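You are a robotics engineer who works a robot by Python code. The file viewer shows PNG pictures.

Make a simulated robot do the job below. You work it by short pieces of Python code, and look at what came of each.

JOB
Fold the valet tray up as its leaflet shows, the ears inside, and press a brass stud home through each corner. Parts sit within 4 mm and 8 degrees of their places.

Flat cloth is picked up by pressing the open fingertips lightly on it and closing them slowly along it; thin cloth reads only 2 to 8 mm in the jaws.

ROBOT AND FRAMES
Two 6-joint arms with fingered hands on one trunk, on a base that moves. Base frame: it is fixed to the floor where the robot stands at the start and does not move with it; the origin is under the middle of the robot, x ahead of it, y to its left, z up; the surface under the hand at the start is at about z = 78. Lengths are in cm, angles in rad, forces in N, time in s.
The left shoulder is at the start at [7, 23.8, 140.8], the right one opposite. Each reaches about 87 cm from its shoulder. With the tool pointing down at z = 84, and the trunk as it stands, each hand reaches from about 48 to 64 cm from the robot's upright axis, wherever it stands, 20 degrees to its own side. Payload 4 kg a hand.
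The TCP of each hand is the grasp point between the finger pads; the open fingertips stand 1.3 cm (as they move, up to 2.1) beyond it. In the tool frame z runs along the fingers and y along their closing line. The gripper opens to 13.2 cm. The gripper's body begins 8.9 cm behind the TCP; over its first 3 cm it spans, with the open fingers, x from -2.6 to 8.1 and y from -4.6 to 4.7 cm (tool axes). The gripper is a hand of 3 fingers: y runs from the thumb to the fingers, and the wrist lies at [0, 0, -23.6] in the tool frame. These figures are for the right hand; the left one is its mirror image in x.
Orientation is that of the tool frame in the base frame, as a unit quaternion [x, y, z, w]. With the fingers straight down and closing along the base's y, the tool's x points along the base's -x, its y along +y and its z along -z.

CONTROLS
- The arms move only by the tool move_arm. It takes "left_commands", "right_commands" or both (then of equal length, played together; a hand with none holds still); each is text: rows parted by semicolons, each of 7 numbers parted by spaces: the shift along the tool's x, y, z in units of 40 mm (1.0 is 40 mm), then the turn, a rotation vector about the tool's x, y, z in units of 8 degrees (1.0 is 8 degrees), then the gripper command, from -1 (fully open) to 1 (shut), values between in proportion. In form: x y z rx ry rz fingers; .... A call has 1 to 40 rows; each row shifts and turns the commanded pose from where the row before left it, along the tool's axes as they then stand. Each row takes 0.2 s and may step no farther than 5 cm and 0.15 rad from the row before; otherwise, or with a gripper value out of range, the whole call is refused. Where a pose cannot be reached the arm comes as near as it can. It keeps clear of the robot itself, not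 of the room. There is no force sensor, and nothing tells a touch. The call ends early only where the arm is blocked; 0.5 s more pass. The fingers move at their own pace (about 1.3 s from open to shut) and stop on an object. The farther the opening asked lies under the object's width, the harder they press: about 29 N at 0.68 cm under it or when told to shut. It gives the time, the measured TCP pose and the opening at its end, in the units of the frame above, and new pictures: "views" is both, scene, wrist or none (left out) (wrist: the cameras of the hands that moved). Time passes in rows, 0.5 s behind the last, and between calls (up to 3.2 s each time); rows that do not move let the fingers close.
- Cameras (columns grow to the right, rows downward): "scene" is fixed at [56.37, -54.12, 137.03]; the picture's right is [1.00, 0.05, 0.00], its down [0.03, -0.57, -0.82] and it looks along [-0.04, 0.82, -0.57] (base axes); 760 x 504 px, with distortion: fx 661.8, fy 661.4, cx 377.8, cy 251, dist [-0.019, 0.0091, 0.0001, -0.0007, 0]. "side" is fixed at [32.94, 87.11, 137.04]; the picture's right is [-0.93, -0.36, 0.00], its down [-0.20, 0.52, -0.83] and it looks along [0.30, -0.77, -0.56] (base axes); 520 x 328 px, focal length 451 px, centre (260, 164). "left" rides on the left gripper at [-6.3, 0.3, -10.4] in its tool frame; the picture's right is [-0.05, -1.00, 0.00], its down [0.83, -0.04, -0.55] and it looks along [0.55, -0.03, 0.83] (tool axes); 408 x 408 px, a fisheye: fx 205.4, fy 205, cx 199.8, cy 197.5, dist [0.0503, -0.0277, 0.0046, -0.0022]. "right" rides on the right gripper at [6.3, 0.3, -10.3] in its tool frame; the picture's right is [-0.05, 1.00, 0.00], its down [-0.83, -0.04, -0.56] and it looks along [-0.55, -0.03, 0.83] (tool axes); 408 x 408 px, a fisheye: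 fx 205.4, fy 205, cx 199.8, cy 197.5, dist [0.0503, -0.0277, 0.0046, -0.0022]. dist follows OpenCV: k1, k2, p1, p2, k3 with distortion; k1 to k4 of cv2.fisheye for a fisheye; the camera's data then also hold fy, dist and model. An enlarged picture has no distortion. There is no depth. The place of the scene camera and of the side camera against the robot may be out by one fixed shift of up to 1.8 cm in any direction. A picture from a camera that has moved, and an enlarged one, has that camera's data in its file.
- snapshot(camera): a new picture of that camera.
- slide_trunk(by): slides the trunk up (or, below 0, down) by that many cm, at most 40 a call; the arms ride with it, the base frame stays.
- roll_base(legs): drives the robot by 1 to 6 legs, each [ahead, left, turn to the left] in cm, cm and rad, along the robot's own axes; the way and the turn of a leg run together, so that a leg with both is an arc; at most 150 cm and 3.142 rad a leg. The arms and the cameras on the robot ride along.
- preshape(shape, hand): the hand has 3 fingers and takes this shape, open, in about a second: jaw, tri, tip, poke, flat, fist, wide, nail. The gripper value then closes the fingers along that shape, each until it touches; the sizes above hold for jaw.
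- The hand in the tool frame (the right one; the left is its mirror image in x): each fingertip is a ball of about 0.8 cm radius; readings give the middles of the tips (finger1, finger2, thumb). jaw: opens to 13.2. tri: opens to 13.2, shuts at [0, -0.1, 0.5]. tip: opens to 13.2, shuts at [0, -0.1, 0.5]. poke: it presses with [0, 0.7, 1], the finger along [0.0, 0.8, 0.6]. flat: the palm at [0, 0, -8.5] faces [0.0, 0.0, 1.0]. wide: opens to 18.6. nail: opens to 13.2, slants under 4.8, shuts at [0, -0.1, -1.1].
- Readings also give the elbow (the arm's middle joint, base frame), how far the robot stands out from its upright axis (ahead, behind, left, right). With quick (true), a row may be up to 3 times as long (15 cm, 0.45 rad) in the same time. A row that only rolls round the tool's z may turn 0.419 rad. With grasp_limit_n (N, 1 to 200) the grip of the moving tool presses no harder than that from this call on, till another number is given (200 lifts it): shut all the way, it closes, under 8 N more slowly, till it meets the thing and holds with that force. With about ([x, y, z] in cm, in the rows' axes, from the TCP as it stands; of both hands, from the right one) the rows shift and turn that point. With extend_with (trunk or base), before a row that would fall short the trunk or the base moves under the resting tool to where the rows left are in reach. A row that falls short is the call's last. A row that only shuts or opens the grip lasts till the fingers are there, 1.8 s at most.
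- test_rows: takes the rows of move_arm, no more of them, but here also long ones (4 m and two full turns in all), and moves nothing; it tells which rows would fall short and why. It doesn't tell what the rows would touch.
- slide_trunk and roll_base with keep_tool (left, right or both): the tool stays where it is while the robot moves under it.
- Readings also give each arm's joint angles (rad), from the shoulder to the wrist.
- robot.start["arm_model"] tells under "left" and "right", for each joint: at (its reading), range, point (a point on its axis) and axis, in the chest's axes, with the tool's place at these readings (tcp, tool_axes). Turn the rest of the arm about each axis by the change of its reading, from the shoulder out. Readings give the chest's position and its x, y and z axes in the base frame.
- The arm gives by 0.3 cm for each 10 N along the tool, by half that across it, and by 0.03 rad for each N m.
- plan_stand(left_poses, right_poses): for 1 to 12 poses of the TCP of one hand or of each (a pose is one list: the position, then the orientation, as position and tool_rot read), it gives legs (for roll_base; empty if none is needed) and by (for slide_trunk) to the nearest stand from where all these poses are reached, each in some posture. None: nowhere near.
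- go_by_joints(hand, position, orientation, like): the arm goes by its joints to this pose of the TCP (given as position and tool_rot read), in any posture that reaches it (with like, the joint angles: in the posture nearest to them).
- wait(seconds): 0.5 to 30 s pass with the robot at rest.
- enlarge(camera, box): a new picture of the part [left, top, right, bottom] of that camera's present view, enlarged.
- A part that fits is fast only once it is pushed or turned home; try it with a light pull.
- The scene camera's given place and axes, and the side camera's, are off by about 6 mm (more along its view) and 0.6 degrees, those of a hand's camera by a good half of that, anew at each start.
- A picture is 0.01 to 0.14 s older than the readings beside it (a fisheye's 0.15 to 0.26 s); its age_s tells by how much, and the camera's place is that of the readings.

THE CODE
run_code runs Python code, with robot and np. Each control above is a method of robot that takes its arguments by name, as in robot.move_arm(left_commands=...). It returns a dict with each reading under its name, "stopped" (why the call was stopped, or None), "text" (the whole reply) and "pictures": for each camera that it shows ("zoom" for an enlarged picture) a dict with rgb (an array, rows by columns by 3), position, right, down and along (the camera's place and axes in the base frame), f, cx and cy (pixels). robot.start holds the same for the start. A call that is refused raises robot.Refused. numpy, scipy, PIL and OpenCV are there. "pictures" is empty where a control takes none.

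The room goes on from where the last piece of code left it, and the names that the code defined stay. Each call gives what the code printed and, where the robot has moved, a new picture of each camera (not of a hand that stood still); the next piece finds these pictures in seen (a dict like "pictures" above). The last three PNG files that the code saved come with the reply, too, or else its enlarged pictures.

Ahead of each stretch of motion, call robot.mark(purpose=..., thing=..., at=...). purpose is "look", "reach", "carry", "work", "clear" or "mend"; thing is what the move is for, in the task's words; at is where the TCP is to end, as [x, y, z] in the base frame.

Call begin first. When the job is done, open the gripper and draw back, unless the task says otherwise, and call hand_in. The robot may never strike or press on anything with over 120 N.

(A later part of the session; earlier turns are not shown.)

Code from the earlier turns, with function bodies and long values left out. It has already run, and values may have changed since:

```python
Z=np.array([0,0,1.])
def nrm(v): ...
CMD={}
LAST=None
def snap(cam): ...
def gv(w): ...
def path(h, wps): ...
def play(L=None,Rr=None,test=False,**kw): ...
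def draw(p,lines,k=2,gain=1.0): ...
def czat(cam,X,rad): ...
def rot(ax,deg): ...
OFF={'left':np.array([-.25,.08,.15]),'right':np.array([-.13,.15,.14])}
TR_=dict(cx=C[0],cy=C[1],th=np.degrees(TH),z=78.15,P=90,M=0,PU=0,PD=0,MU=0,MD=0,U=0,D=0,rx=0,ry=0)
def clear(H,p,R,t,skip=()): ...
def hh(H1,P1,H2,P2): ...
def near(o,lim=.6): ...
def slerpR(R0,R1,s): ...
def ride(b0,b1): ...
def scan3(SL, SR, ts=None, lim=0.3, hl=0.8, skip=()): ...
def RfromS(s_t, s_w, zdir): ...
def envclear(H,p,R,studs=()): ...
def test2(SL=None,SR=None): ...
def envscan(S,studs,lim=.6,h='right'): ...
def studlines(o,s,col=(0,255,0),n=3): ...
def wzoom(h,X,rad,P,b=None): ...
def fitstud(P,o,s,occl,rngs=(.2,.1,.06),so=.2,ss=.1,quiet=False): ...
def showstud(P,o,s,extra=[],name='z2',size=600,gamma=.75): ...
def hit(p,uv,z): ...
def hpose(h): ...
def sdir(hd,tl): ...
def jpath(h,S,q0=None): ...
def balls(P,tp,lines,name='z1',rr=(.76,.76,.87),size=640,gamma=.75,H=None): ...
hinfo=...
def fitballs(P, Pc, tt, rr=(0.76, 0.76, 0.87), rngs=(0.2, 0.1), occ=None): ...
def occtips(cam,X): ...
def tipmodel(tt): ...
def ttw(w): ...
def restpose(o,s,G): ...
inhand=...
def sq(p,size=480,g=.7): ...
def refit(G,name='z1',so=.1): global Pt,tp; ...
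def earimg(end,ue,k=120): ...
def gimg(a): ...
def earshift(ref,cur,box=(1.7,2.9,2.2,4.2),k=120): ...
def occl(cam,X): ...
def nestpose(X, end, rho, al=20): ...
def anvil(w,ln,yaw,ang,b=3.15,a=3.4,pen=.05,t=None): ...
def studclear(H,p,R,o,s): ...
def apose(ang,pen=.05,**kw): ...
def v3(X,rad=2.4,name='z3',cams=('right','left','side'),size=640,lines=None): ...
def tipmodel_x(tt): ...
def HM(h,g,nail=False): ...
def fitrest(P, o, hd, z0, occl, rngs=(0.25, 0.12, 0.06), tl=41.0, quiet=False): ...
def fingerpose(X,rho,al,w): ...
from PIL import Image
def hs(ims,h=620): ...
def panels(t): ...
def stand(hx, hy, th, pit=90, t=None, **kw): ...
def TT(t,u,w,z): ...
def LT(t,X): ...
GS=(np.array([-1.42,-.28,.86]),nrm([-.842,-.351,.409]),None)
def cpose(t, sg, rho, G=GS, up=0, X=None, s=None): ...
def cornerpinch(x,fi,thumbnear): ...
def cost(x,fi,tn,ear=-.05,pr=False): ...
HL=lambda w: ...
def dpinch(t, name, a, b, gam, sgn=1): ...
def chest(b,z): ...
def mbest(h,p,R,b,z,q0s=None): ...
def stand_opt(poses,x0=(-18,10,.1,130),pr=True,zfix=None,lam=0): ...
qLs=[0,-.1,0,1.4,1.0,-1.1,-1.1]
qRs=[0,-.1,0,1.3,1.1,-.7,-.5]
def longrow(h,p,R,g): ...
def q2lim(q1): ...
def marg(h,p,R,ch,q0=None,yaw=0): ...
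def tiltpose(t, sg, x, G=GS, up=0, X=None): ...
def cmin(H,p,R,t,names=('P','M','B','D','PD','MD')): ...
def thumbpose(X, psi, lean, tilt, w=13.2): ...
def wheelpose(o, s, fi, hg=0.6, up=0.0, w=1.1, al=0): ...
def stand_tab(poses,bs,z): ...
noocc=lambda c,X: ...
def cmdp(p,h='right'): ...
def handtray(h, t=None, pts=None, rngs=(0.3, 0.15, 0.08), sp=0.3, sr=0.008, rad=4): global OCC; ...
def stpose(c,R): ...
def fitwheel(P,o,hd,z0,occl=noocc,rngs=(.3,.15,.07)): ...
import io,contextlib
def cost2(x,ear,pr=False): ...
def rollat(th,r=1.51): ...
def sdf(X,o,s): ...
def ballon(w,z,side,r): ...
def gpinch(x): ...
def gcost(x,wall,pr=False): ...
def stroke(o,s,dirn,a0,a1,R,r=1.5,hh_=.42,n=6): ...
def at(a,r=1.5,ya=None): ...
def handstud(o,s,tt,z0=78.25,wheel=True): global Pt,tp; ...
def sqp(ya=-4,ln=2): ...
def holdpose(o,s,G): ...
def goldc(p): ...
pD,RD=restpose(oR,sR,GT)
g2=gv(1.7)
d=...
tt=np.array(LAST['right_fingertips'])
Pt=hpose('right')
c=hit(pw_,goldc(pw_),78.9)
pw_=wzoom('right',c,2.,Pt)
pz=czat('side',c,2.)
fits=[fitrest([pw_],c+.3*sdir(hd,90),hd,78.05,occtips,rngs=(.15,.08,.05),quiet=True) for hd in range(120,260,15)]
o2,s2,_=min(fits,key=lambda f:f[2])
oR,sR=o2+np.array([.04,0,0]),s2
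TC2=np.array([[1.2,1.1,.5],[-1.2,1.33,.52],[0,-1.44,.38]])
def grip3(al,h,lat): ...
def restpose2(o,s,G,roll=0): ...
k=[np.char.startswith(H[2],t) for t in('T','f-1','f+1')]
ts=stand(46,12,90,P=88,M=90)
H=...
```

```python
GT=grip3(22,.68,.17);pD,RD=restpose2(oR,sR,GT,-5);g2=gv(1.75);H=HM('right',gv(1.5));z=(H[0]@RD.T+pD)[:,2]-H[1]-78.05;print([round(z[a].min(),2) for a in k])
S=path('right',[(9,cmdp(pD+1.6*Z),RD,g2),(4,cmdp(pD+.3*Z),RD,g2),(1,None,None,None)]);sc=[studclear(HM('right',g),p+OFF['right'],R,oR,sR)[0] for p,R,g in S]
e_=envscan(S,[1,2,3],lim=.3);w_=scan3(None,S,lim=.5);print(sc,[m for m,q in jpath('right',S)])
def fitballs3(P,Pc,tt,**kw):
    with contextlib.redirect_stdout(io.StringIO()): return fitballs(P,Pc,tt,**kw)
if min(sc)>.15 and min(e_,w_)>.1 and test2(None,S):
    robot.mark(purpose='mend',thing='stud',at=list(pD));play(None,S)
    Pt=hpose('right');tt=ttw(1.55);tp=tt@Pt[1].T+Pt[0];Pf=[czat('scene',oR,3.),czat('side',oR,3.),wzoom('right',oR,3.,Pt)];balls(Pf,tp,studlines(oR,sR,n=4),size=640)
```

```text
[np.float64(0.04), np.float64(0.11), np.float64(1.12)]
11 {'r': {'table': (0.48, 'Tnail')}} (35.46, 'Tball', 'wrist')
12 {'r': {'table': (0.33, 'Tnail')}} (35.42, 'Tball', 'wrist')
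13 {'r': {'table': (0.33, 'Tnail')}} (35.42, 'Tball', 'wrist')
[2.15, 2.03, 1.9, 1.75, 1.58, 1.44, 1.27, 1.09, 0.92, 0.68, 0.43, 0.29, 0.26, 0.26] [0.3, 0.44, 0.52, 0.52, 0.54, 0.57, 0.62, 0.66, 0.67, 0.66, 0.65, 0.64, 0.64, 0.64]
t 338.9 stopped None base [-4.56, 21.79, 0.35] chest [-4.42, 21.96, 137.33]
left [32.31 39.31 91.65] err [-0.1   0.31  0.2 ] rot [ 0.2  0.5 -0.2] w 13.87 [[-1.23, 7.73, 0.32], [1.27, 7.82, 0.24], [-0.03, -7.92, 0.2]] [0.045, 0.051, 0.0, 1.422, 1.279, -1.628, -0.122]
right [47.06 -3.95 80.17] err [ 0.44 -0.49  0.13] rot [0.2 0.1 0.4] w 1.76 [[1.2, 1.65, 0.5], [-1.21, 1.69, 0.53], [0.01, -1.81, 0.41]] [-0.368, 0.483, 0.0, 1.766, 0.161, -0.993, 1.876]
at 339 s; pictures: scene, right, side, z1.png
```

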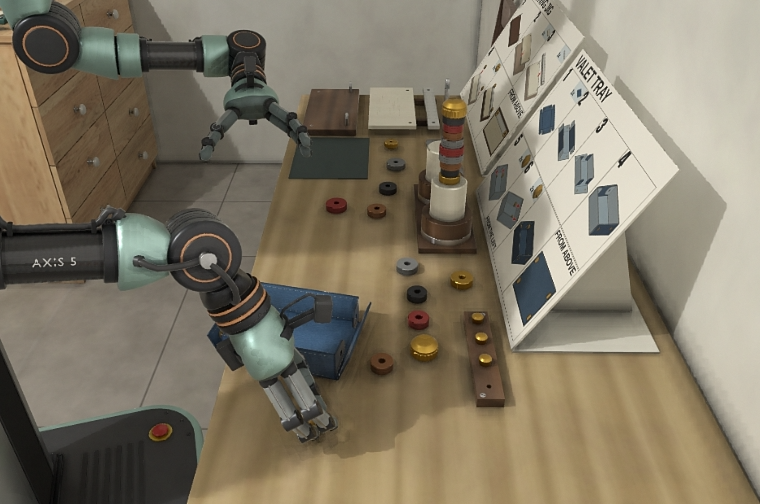

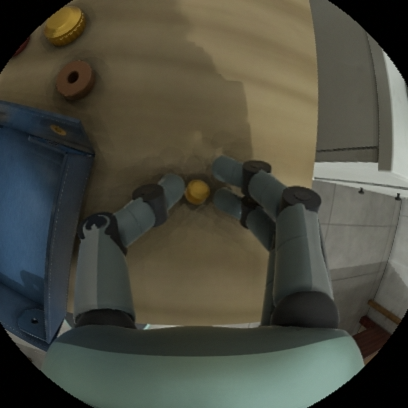

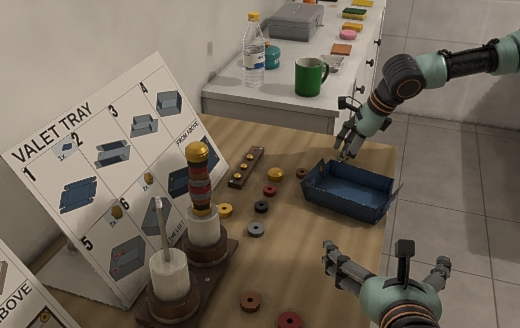

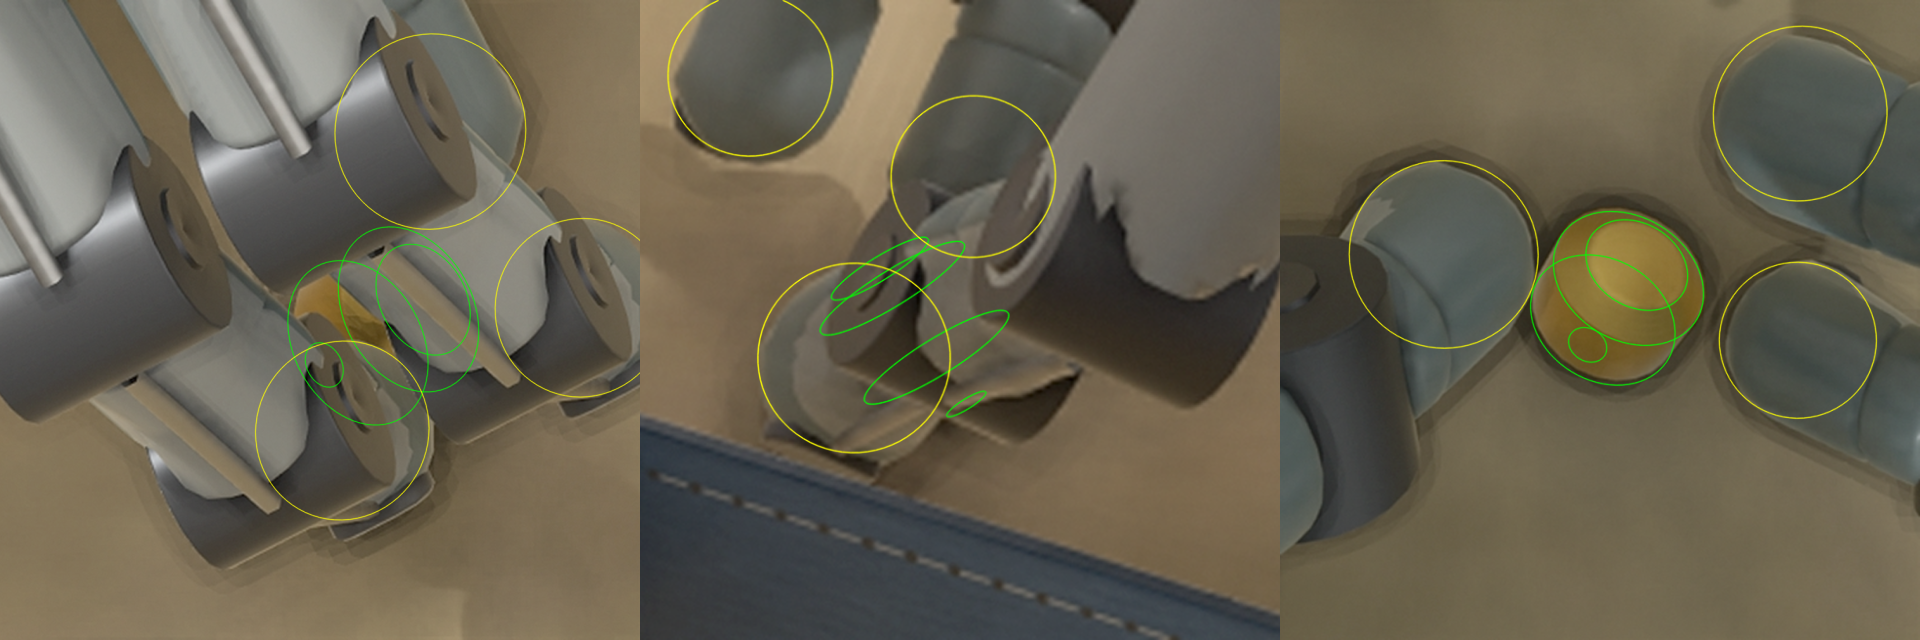

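```python
tt=ttw(1.67);tq=tt@RD.T+pD;print(hinfo(tq,oR,sR));rr=np.linalg.norm(np.cross(tq[1:]-oR,sR),axis=1);v=nrm(tq[1]-tq[2]);sh=((rr[1]-.84)-(rr[0]-.76))/2;print(sh);pG=pD+sh*v
robot.mark(purpose='mend',thing='stud',at=list(pG));play(None,[(cmdp(pG+.03*Z),RD,g2),(cmdp(pG+.03*Z),RD,gv(.55))],grasp_limit_n=4)
tt=np.array(LAST['right_fingertips']);print(np.linalg.norm(tt[1]-tt[2]))
Pt=hpose('right');tp=tt@Pt[1].T+Pt[0];pw_=wzoom('right',oR,2.,Pt);o2,s2,res=fitrest([pw_],oR,167,78.05,occtips,rngs=(.1,.06,.04));print(hinfo(tp,o2,s2));balls([pw_],tp,studlines(o2,s2,n=4),size=800)
```

```text
('h finger,thumb', array([0.8 , 0.54]), 'radial', array([1.77, 1.85]), 'lateral', 0.16, array([ 0.75, -0.07, -0.65]))
-0.0012178785043961415
t 340.0 stopped None base [-4.56, 21.79, 0.35] chest [-4.41, 21.96, 137.33]
left [32.31 39.31 91.65] err [-0.1   0.31  0.2 ] rot [ 0.2  0.5 -0.2] w 13.87 [[-1.23, 7.73, 0.32], [1.27, 7.82, 0.24], [-0.03, -7.92, 0.2]] [0.045, 0.051, 0.0, 1.422, 1.279, -1.628, -0.122]
right [47.06 -3.9  79.84] err [ 0.44 -0.44  0.07] rot [0.2 0.1 0.4] w 0.95 [[1.22, 0.96, 0.43], [-1.13, 1.36, 0.53], [0.02, -1.23, 0.38]] [-0.365, 0.476, 0.0, 1.759, 0.157, -0.99, 1.873]
2.837798442454996
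rest fit [ 46.57  -4.09 161.78] res 0.005 67
('h finger,thumb', array([0.82, 0.62]), 'radial', array([1.35, 1.51]), 'lateral', 0.21, array([ 0.76, -0.07, -0.65]))
at 340 s; pictures: scene, right, side, z1.png
```

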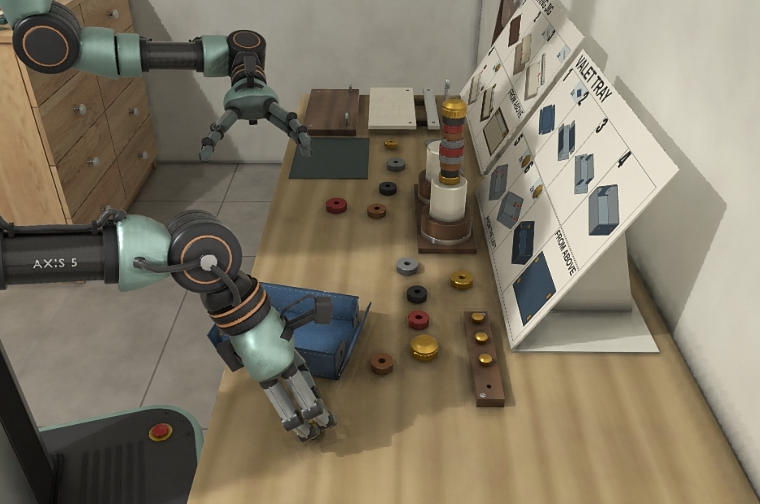

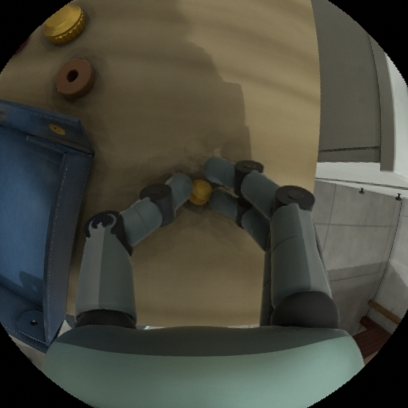

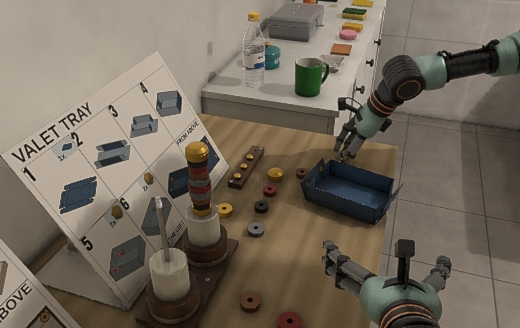

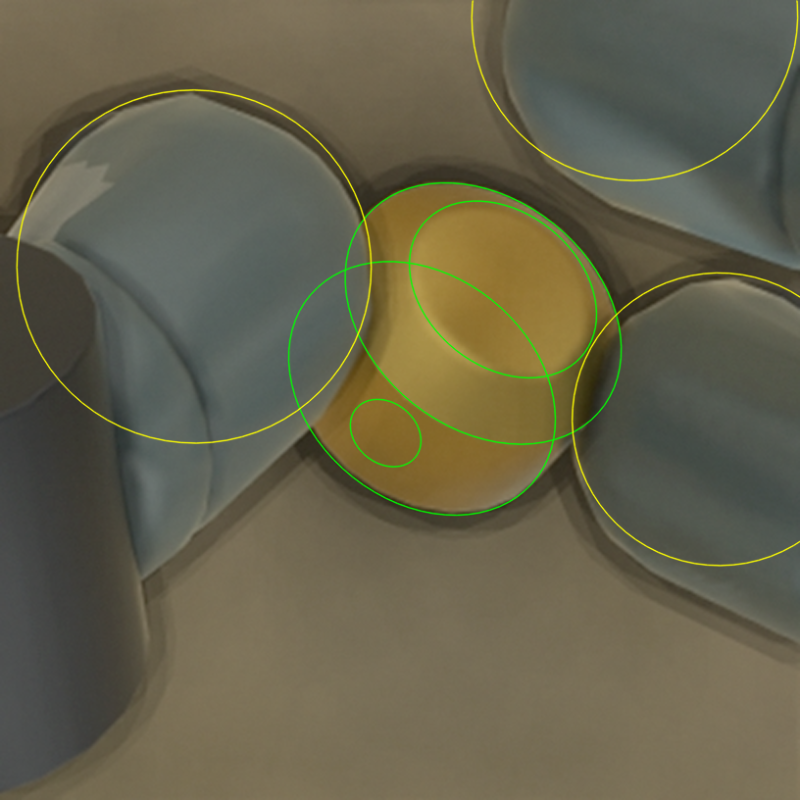

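```python
Pf=[czat('scene',o2,2.6),czat('side',o2,2.6)];Hn=tipmodel(tt);nl=[(x@Pt[1].T+Pt[0],r_) for x,r_,t_ in zip(*Hn) if 'nail' in t_]
balls(Pf,tp,studlines(o2,s2,n=4),size=900,H=nl,gamma=.6)
print(LAST['text'][:1500])
```

```text
time_s: 340.0
left_position: [32.31, 39.31, 91.65]
left_tool_rot: [0.495, 0.648, -0.355, 0.457]
left_grip_width: 13.87
left_shape: wide
left_fingertips: [[-1.23, 7.73, 0.32], [1.27, 7.82, 0.24], [-0.03, -7.92, 0.2]]
left_joint angles: [0.045, 0.051, 0.0, 1.422, 1.279, -1.628, -0.122]
left_elbow: [-2.33, 49.59, 105.85]
right_position: [47.06, -3.9, 79.84]
right_tool_rot: [0.965, 0.123, 0.225, 0.059]
right_grip_width: 0.95
right_shape: tip
right_fingertips: [[1.22, 0.96, 0.43], [-1.13, 1.36, 0.53], [0.02, -1.23, 0.38]]
right_joint angles: [-0.365, 0.476, 0.0, 1.759, 0.157, -0.99, 1.873]
right_elbow: [8.15, -14.18, 109.6]
right joints allow a turn about the tool's z of: [1.047, -4.887]
trunk travel left (down, up): [-82.1, 11.9]
robot x, y, heading: [-4.56, 21.79, 0.35]
stands out: [49.3, 26.7, 30.6, 46.7]
chest position: [-4.41, 21.96, 137.33]
chest axes: [[0.9391, 0.3436, -0.0014], [-0.3436, 0.9391, 0.0006], [0.0015, -0.0001, 1.0]]
at 340 s; pictures: z1.png
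```

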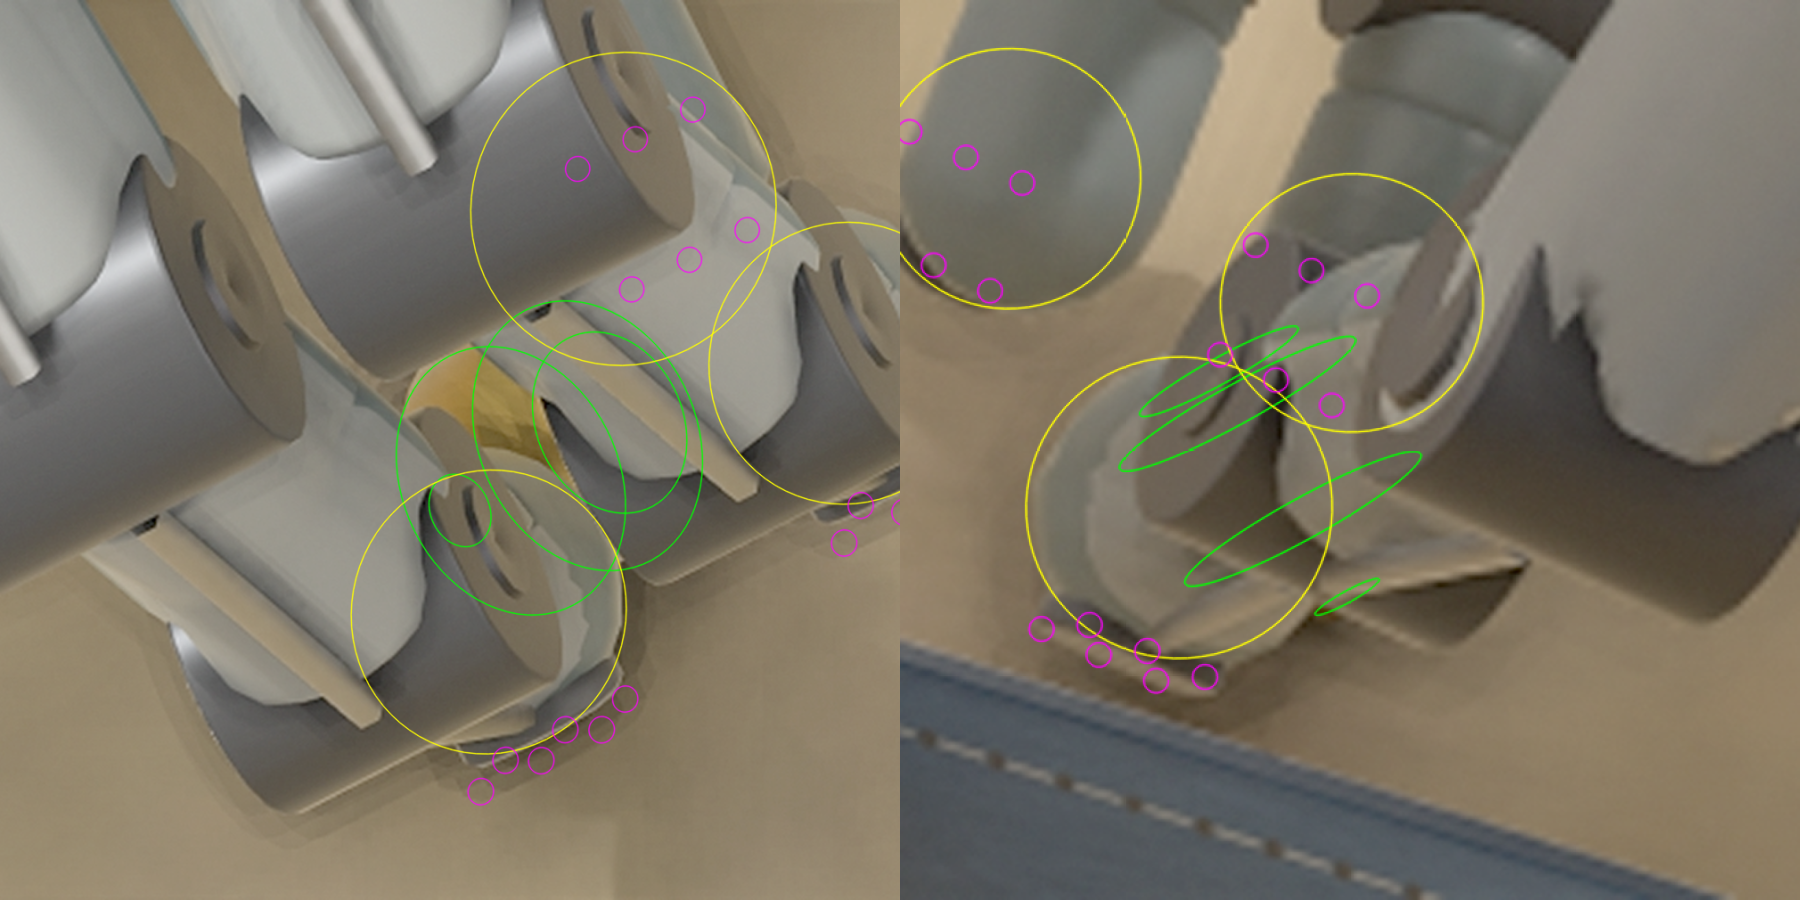

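```python
p0,R0=CMD['right'];robot.mark(purpose='mend',thing='stud',at=list(p0+OFF['right']+.5*Z))
play(None,[(p0,R0,gv(.2)),(p0+.25*Z,R0,gv(.2)),(p0+.55*Z,R0,gv(.2)),(p0+.55*Z,R0,gv(.2))],grasp_limit_n=4)
tt=np.array(LAST['right_fingertips']);print(np.linalg.norm(tt[1]-tt[2]))
Pt=hpose('right');tp=tt@Pt[1].T+Pt[0];o3=o2+.55*Z;pw_=wzoom('right',o3,2.,Pt);o3,s3=fitstud([pw_],o3,s2,occtips,rngs=(.1,.06,.04),so=.05,ss=.15);print(hinfo(tp,o3,s3));balls([pw_,czat('scene',o3,2.6)],tp,studlines(o3,s3,n=4),size=800)
```

```text
t 341.0 stopped None base [-4.56, 21.79, 0.35] chest [-4.42, 21.96, 137.33]
left [32.3  39.31 91.65] err [-0.11  0.31  0.2 ] rot [ 0.2  0.5 -0.2] w 13.87 [[-1.23, 7.73, 0.32], [1.27, 7.82, 0.24], [-0.03, -7.92, 0.2]] [0.045, 0.051, 0.0, 1.422, 1.279, -1.628, -0.122]
right [47.15 -3.86 80.37] err [ 0.53 -0.4   0.05] rot [0.3 0.1 0.4] w 0.93 [[1.17, 0.95, 0.33], [-1.13, 1.36, 0.53], [0.02, -1.23, 0.38]] [-0.368, 0.487, 0.0, 1.775, 0.162, -0.998, 1.88]
2.837798442454996
stud fit: shift [-0.01  0.   -0.03] tilt deg [-0.5  0. ] res 0.003 [68]
('h finger,thumb', array([0.86, 0.66]), 'radial', array([1.35, 1.52]), 'lateral', 0.22, array([ 0.77, -0.07, -0.64]))
at 341 s; pictures: scene, right, side, z1.png
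```

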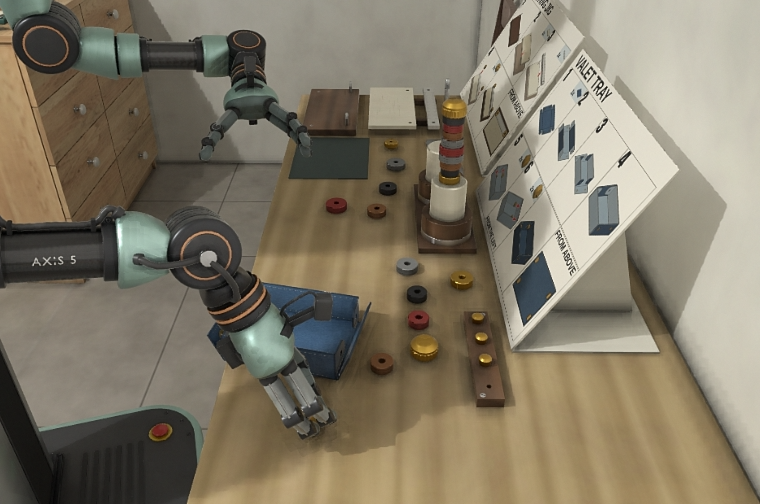

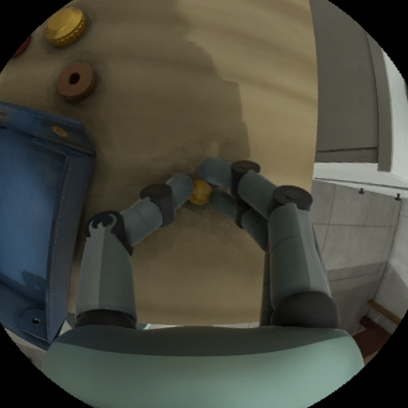

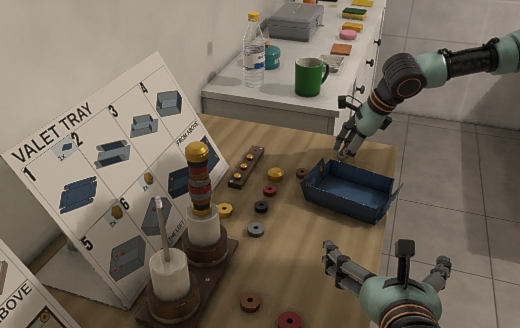

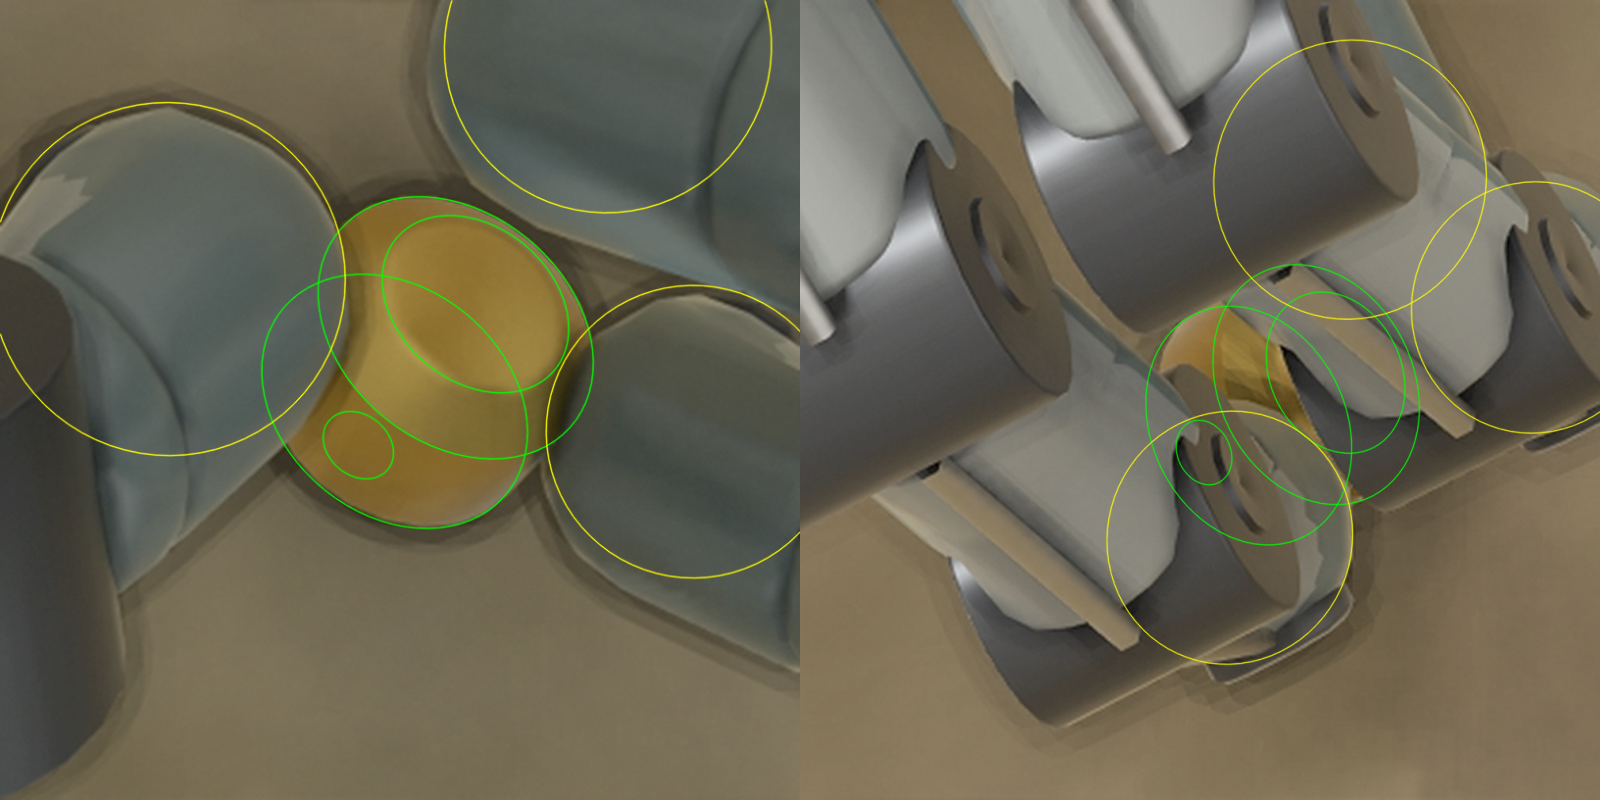

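```python
HOLD=True;G1=(Pt[1].T@(o3-Pt[0]),Pt[1].T@s3,None);print(G1);TG=np.array([[1.2,.9,.45],[-1.2,1.36,.53],[0,-1.25,.38]]);HGs=tipmodel(TG);pic0=pw_
HX,HY,THS,GAM=47.5,11,90,60
ts=stand(HX,HY,THS,P=86,M=90)
for x in((43,0,0),(43,2,0),(40,2,0),(46,2,0),(43,0,4),(43,4,4),(46,4,4),(43,-4,0)):
    p,R=tiltpose(ts,1,x,G=G1);print(x,near(clear(HGs,p,R,ts),.3))
pl=dpinch(ts,'D',-.4,2.75,GAM);pr=tiltpose(ts,1,(44,0,0),G=G1);pf=dpinch(TR_,'D',-.4,2.75,GAM);print(hh(HL(.3),pl,HGs,pr))
print(near(clear(HL(.3),*pf,TR_),.5),near(envclear(HL(.3),*pf,[1,2,3]),1.5),near(clear(HL(1.6),*pf,TR_),.5),near(envclear(HL(1.6),*pf,[1,2,3]),1.5))
Rw=RfromS(G1[1],-Z,[np.cos(np.radians(48)),np.sin(np.radians(48)),0]);pw0=np.array([44,-5,80.3])-Rw@G1[0]
PB=[('left',*pl,qLs),('right',*pr,qRs),('right',pw0,Rw,qRs)];PA=[('left',*pf,[.7,0,0,.6,1,-1.5,0]),('left',*dpinch(stand(44,11,87,60),'D',-.4,2.75,GAM),qLs),('left',*pl,qLs),('right',pw0,Rw,qRs)]
for z in(122,128,137.4):
    print(z);stand_tab(PA,[(x,y,h) for x in(-2,-7) for y,h in((6,0),(10,0),(14,-.15),(2,.15))],z);stand_tab(PB,[(x,y,h) for x in(-18,-23,-28) for y,h in((12,0),(14,0),(16,0),(24,-.15))],z)
```

```text
(array([-1.11563962, -0.17925264,  0.95936797]), array([-0.80175123, -0.45607716,  0.38624938]), None)
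(43, 0, 0) {'B': (0.2, 'f-1mid'), 'PU': (-0.23, 'Tball'), 'U': (-0.01, 'Tnail'), 'table': (0.19, 'Tnail')}
(43, 2, 0) {'B': (0.2, 'f-1mid'), 'PU': (-0.2, 'Tball'), 'U': (0.03, 'Tnail'), 'table': (0.23, 'Tnail')}
(40, 2, 0) {'PU': (-0.2, 'Tball'), 'U': (0.04, 'Tnail'), 'table': (0.24, 'Tnail')}
(46, 2, 0) {'B': (0.05, 'f-1mid'), 'PU': (-0.2, 'Tball'), 'U': (0.03, 'Tnail'), 'table': (0.23, 'Tnail')}
(43, 0, 4) {'PU': (-0.32, 'Tdist'), 'U': (-0.08, 'Tdist'), 'table': (-0.05, 'Tprox')}
(43, 4, 4) {'PU': (-0.27, 'Tdist'), 'U': (-0.04, 'Tnail'), 'table': (-0.09, 'Tprox')}
(46, 4, 4) {'B': (0.22, 'f-1mid'), 'PU': (-0.27, 'Tdist'), 'U': (-0.05, 'Tnail'), 'table': (-0.11, 'Tprox')}
(43, -4, 0) {'B': (0.2, 'f-1mid'), 'P': (0.29, 'Tnail'), 'PU': (-0.29, 'Tball'), 'U': (-0.07, 'Tnail'), 'table': (0.09, 'Tnail')}
(2.98, 'Tprox', 'cam')
{'MD': (0.37, 'Tnail'), 'D': (-0.18, 'Tball'), 'table': (0.41, 'f+1mid')} {'wash': (1.0, 'f+1mid'), 'tower': (-0.31, 'wrist'), 'table': (0.41, 'f+1mid')} {'D': (0.46, 'Tball'), 'table': (0.26, 'f+1mid')} {'wash': (0.82, 'f+1dist'), 'tower': (-0.31, 'wrist'), 'table': (0.26, 'f+1mid')}
122
(-2, 6, 0) [0.15, 0.26, 0.28, 0.32]
(-2, 10, 0) [0.16, 0.1, 0.07, 0.5]
(-2, 14, -0.15) [0.21, 0.2, 0.12, 0.42]
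(-2, 2, 0.15) [-0.14, 0.15, 0.19, 0.36]
(-7, 6, 0) [-0.22, 0.24, 0.26, 0.3]
(-7, 10, 0) [-0.23, 0.12, 0.09, 0.45]
(-7, 14, -0.15) [0.22, 0.22, 0.17, 0.36]
(-7, 2, 0.15) [-0.43, 0.15, 0.16, 0.36]
(-18, 12, 0) [0.07, -0.1, 0.42]
(-18, 14, 0) [0.02, -0.06, 0.46]
(-18, 16, 0) [-0.03, -0.01, 0.51]
(-18, 24, -0.15) [-0.06, 0.03, 0.47]
(-23, 12, 0) [0.13, -0.06, 0.38]
(-23, 14, 0) [0.08, -0.02, 0.43]
(-23, 16, 0) [0.04, 0.02, 0.47]
(-23, 24, -0.15) [0.02, 0.06, 0.47]
(-28, 12, 0) [0.18, 0.03, 0.4]
(-28, 14, 0) [0.14, 0.06, 0.44]
(-28, 16, 0) [0.1, 0.09, 0.48]
(-28, 24, -0.15) [0.11, 0.12, -0.21]
128
(-2, 6, 0) [-0.14, 0.25, 0.26, 0.29]
(-2, 10, 0) [-0.15, 0.11, 0.09, 0.43]
(-2, 14, -0.15) [0.23, 0.2, 0.13, 0.37]
(-2, 2, 0.15) [-0.34, 0.15, 0.19, 0.31]
(-7, 6, 0) [-0.41, 0.23, 0.25, 0.28]
(-7, 10, 0) [-0.42, 0.12, 0.11, 0.4]
(-7, 14, -0.15) [-0.26, 0.22, 0.17, 0.32]
(-7, 2, 0.15) [-0.61, 0.15, 0.17, 0.32]
(-18, 12, 0) [0.08, -0.06, 0.38]
(-18, 14, 0) [0.04, -0.02, 0.42]
(-18, 16, 0) [-0.01, 0.02, 0.46]
(-18, 24, -0.15) [-0.03, 0.05, 0.45]
(-23, 12, 0) [0.14, -0.01, 0.36]
(-23, 14, 0) [0.1, 0.02, 0.4]
(-23, 16, 0) [0.06, 0.05, 0.44]
(-23, 24, -0.15) [0.04, 0.11, -0.15]
(-28, 12, 0) [0.18, -0.15, 0.24]
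(-28, 14, 0) [0.15, -0.12, 0.18]
(-28, 16, 0) [0.12, 0.03, 0.07]
(-28, 24, -0.15) [0.12, -0.3, -0.43]
137.4
(-2, 6, 0) [-0.51, 0.23, 0.24, 0.26]
(-2, 10, 0) [-0.53, 0.13, 0.12, 0.35]
(-2, 14, -0.15) [-0.38, 0.19, 0.15, 0.32]
(-2, 2, 0.15) [-0.69, 0.15, 0.19, 0.27]
(-7, 6, 0) [-0.77, 0.22, 0.23, 0.25]
(-7, 10, 0) [-0.78, 0.13, 0.12, 0.34]
(-7, 14, -0.15) [-0.62, 0.21, 0.17, 0.29]
(-7, 2, 0.15) [-0.95, 0.16, 0.17, 0.28]
(-18, 12, 0) [0.11, 0.03, 0.34]
(-18, 14, 0) [0.07, 0.05, 0.32]
(-18, 16, 0) [0.04, 0.08, 0.26]
(-18, 24, -0.15) [0.01, -0.21, -0.33]
(-23, 12, 0) [0.17, -0.38, -0.22]
(-23, 14, 0) [0.13, -0.35, -0.24]
(-23, 16, 0) [0.06, -0.32, -0.27]
(-23, 24, -0.15) [0.1, -0.49, -0.58]
(-28, 12, 0) [-0.36, -0.68, -0.49]
(-28, 14, 0) [-0.37, -0.65, -0.51]
(-28, 16, 0) [-0.39, -0.62, -0.53]
(-28, 24, -0.15) [-0.27, -0.8, -0.85]
at 341 s; pictures: none, as the robot has not moved
```

```python
b=snap('left');pz=robot.enlarge(camera='left',box=[270,60,400,240])['pictures']['zoom'];im=pz['rgb'].copy();L=[]
for x in range(-100,21,20): L.append((np.array([[x,y,0.] for y in np.linspace(-160,20,40)]),(255,0,0) if x!=-60 else (0,255,0)))
for y in range(-160,21,20): L.append((np.array([[x,y,0.] for x in np.linspace(-100,20,40)]),(0,0,255) if y!=-20 else (0,255,255)))
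L=[(X[(X-pz['position'])@pz['along']>20],c) for X,c in L];L=[l for l in L if len(l[0])>2]
Image.fromarray(draw(pz,L,k=2)).save('z1.png')
ps=snap('scene');print([hit(ps,uv,0).round(0) for uv in((84,282),(158,162),(0,280))])
```

```text
[array([-52., 122.,   0.]), array([-56., 212.,   0.]), array([-82., 122.,   0.])]
at 341 s; pictures: z1.png
```

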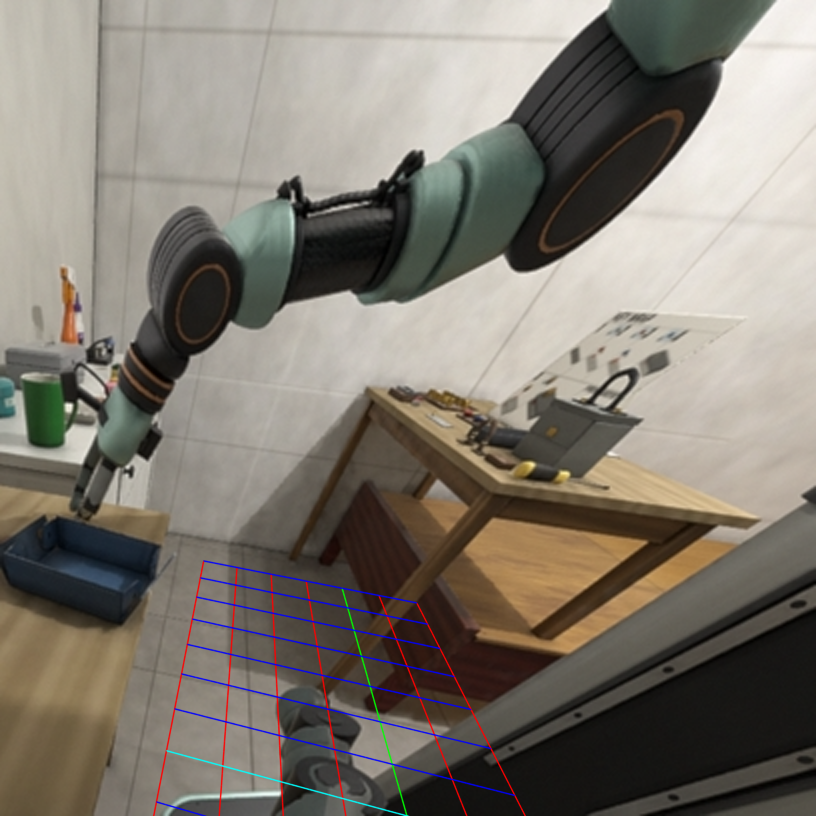

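```python
p0,R0=CMD['right'];pw0=np.array([45,-5,80.])-Rw@G1[0]
S=path('right',[(9,cmdp(pw0),Rw,None),(1,None,None,None)]);e_=envscan(S,[1,2,3],lim=.4);w_=scan3(None,S,lim=.4);print([m for m,q in jpath('right',S)])
if min(e_,w_)>.2 and test2(None,S):
    robot.mark(purpose='carry',thing='stud',at=list(pw0));play(None,S)
    Pt=hpose('right');tp=TG@Pt[1].T+Pt[0];o=Pt[0]+Pt[1]@G1[0];s=Pt[1]@G1[1];pw_=wzoom('right',o-.4*s,2.,Pt)
    o3,s3=fitstud([pw_],o,s,occtips,rngs=(.1,.06,.04),so=.05,ss=.15);balls([pw_,czat('scene',o,2.6),czat('side',o,2.6)],tp,studlines(o3,s3,n=4),size=640)
```

```text
[0.67, 0.6, 0.54, 0.49, 0.48, 0.47, 0.19, 0.15, 0.18, 0.18]
right hand would fall short: row 6, 7 (row 6: the arm can't take that pose from this posture; short by 0.2 cm and 0.122 rad; another posture of the arm reaches the last pose; with extend_with the robot looks for a place from which the rows are in reach)
right fingertips at the last pose, as now bent (base frame): [[45.2, -4.5, 82.6], [46.0, -6.1, 80.9], [43.8, -4.3, 80.7]]
at 341 s; pictures: scene, side
```

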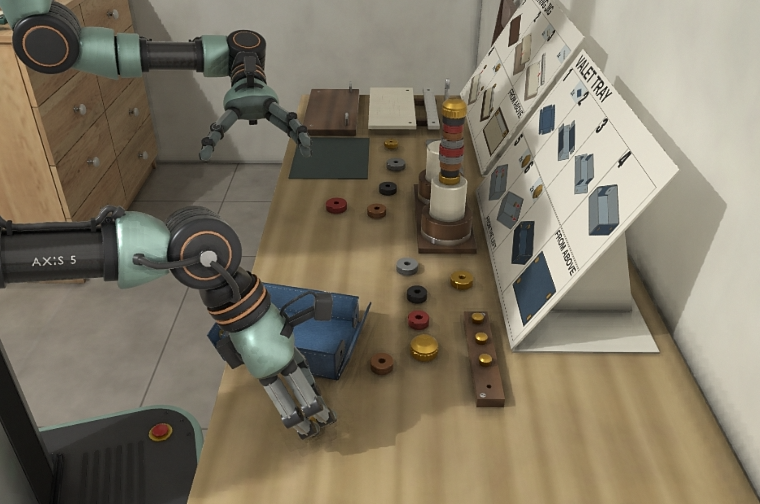

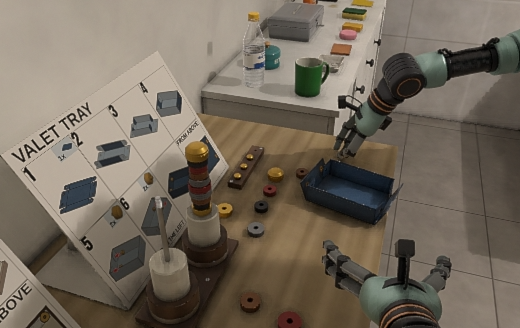

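```python
Rm=slerpR(rot(Z,58)@R0,Rw,.25)
S=path('right',[(8,(p0+cmdp(pw0))/2+.3*Z,Rm,None),(5,cmdp(pw0),Rw,None),(1,None,None,None)]);e_=envscan(S,[1,2,3],lim=.4);w_=scan3(None,S,lim=.4);print([(m,q[4],q[5]) for m,q in jpath('right',S)])
if min(e_,w_)>.2 and test2(None,S):
    robot.mark(purpose='carry',thing='stud',at=list(pw0));play(None,S)
    Pt=hpose('right');tp=TG@Pt[1].T+Pt[0];o=Pt[0]+Pt[1]@G1[0];s=Pt[1]@G1[1];pw_=wzoom('right',o-.4*s,2.,Pt)
    o3,s3=fitstud([pw_],o,s,occtips,rngs=(.1,.06,.04),so=.05,ss=.15);balls([pw_,czat('scene',o,2.6),czat('side',o,2.6)],tp,studlines(o3,s3,n=4),size=640)
```

```text
[(0.7, np.float64(0.23), np.float64(-0.92)), (0.69, np.float64(0.32), np.float64(-0.83)), (0.65, np.float64(0.43), np.float64(-0.74)), (0.63, np.float64(0.56), np.float64(-0.66)), (0.61, np.float64(0.73), np.float64(-0.59)), (0.6, np.float64(0.93), np.float64(-0.55)), (0.6, np.float64(1.15), np.float64(-0.53)), (0.61, np.float64(1.35), np.float64(-0.56)), (0.58, np.float64(1.64), np.float64(-0.47)), (0.56, np.float64(2.0), np.float64(-0.44)), (0.5, np.float64(2.33), np.float64(-0.5)), (0.29, np.float64(2.54), np.float64(-0.61)), (0.18, np.float64(2.66), np.float64(-0.75)), (0.18, np.float64(2.66), np.float64(-0.75))]
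t 344.1 stopped None base [-4.56, 21.79, 0.35] chest [-4.41, 21.92, 137.33]
left [32.34 39.29 91.64] err [-0.07  0.29  0.19] rot [ 0.2  0.5 -0.2] w 13.87 [[-1.23, 7.73, 0.32], [1.27, 7.82, 0.24], [-0.03, -7.92, 0.2]] [0.047, 0.051, 0.0, 1.421, 1.279, -1.628, -0.122]
right [44.51 -5.22 81.32] err [ 0.64 -0.58  0.05] rot [0.4 0.2 0.1] w 0.93 [[1.17, 0.95, 0.33], [-1.13, 1.36, 0.53], [0.02, -1.23, 0.38]] [-0.483, 0.667, 0.0, 1.185, 2.663, -0.766, -1.218]
stud fit: shift [ 0.01  0.03 -0.06] tilt deg [ 0.6 -0.1] res 0.002 [71]
at 344 s; pictures: scene, right, side, z1.png
```

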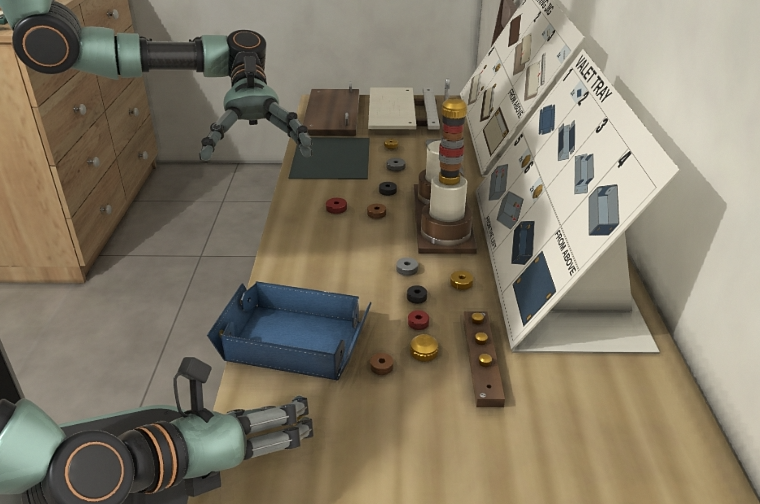

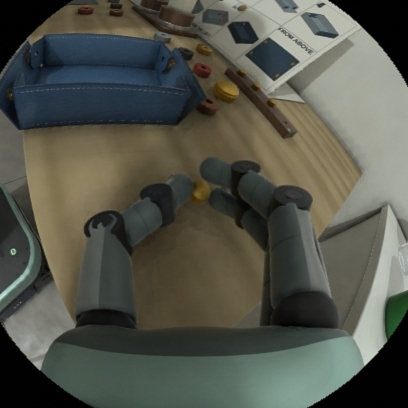

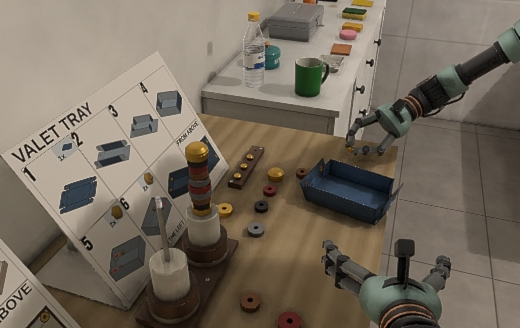

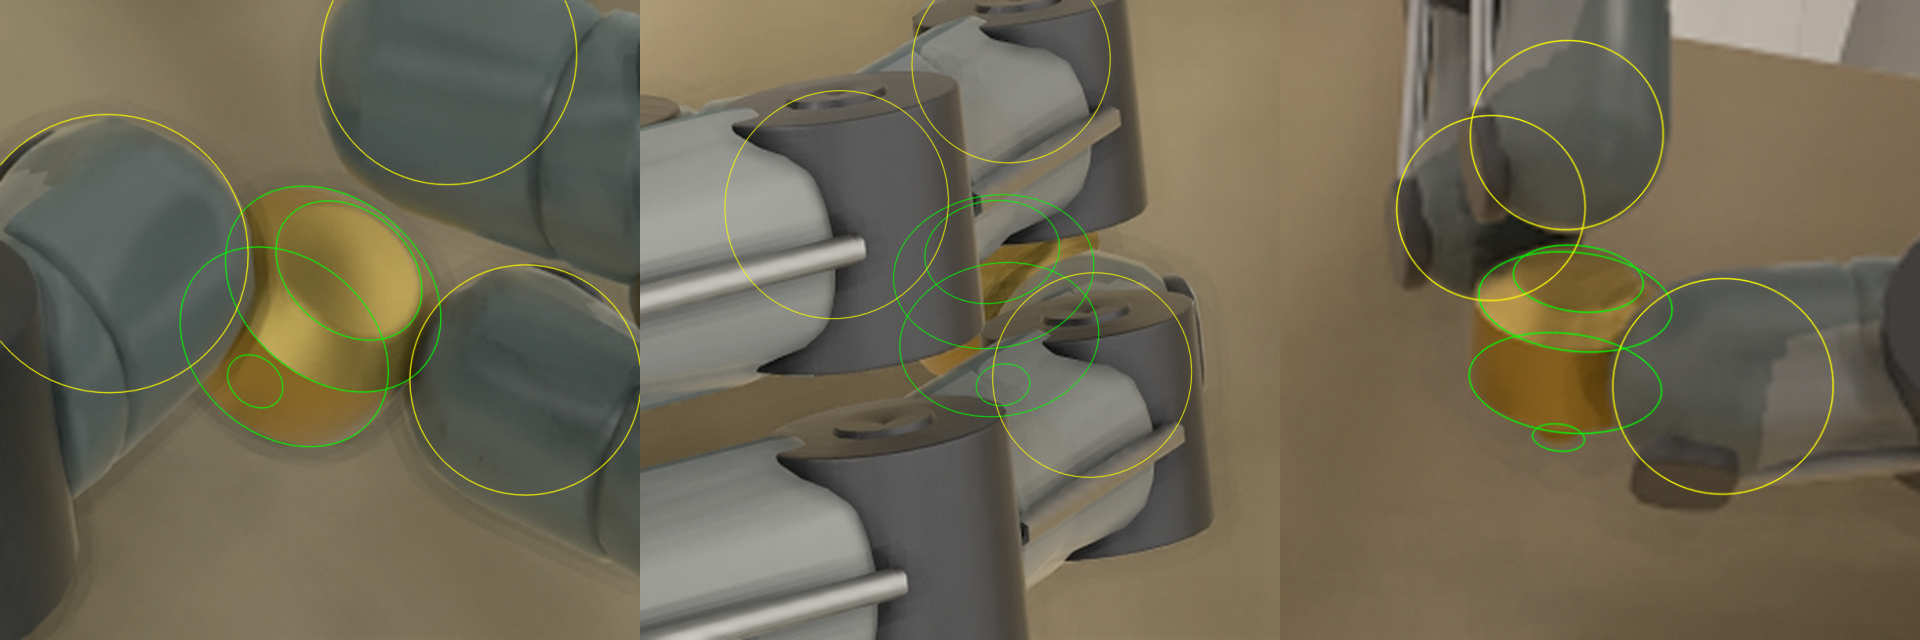

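```python
G1b,dx=inhand(G1,cams=('side',),tt=TG)
bA=(-3.5,13,-.15);zA=124.8
b0=np.array(LAST['robot x, y, heading'])
for k_ in(0,.33,.66,1):
    b=b0+(np.array(bA)-b0)*k_;f=ride(b0,b);pl_=f(*hpose('left'))
    print(b.round(2),mbest('right',*hpose('right'),b,zA,[[-.4,.5,0,1.5,1.8,-.7,-.8]]),pl_[0].round(1),near(envclear(HL(13.2),*pl_),3),near(clear(HL(13.2),*pl_,TR_),3),hh(HL(13.2),pl_,HGs,hpose('right')))
print(mbest('left',*hpose('left'),b0,zA,[LAST['left_joint angles']]))
```

```text
hand shift [-0.   -0.09 -0.  ] res 0.037 48
stud fit: shift [ 0.04  0.05 -0.11] tilt deg [ 1.6 -0.2] res 0.009 [81, 72]
('h finger,thumb', array([0.94, 0.69]), 'radial', array([1.39, 1.54]), 'lateral', 0.31, array([ 0.61,  0.79, -0.01]))
[-1.17 -0.24  1.05] [-0.794 -0.48   0.374]
[-4.56 21.79  0.35] (-0.47, array([-0.68,  1.  ,  0.  ,  1.54,  2.86, -0.63, -1.09])) [32.3 39.3 91.6] {} {} (44.2, 'Tball', 'Tprox')
[-4.21 18.89  0.18] (0.52, array([-0.57,  0.85,  0.  ,  1.77,  2.31, -0.45, -0.68])) [35.1 30.1 91.6] {} {} (34.25, 'f-1nail', 'f+1nail')
[-3.86 15.99  0.02] (0.67, array([-0.29,  0.5 ,  0.  ,  1.76,  1.59, -0.75, -0.26])) [36.7 20.6 91.6] {} {} (23.94, 'f+1nail', 'f+1nail')
[-3.5  13.   -0.15] (0.33, array([-0.11,  0.16,  0.  ,  1.7 ,  1.25, -1.03, -0.24])) [37.3 10.7 91.6] {} {} (13.6, 'f+1nail', 'f+1ball')
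(0.26, array([ 0.05,  0.1 ,  0.  ,  1.81,  1.37, -1.72,  0.25]))
at 344 s; pictures: z1.png
```

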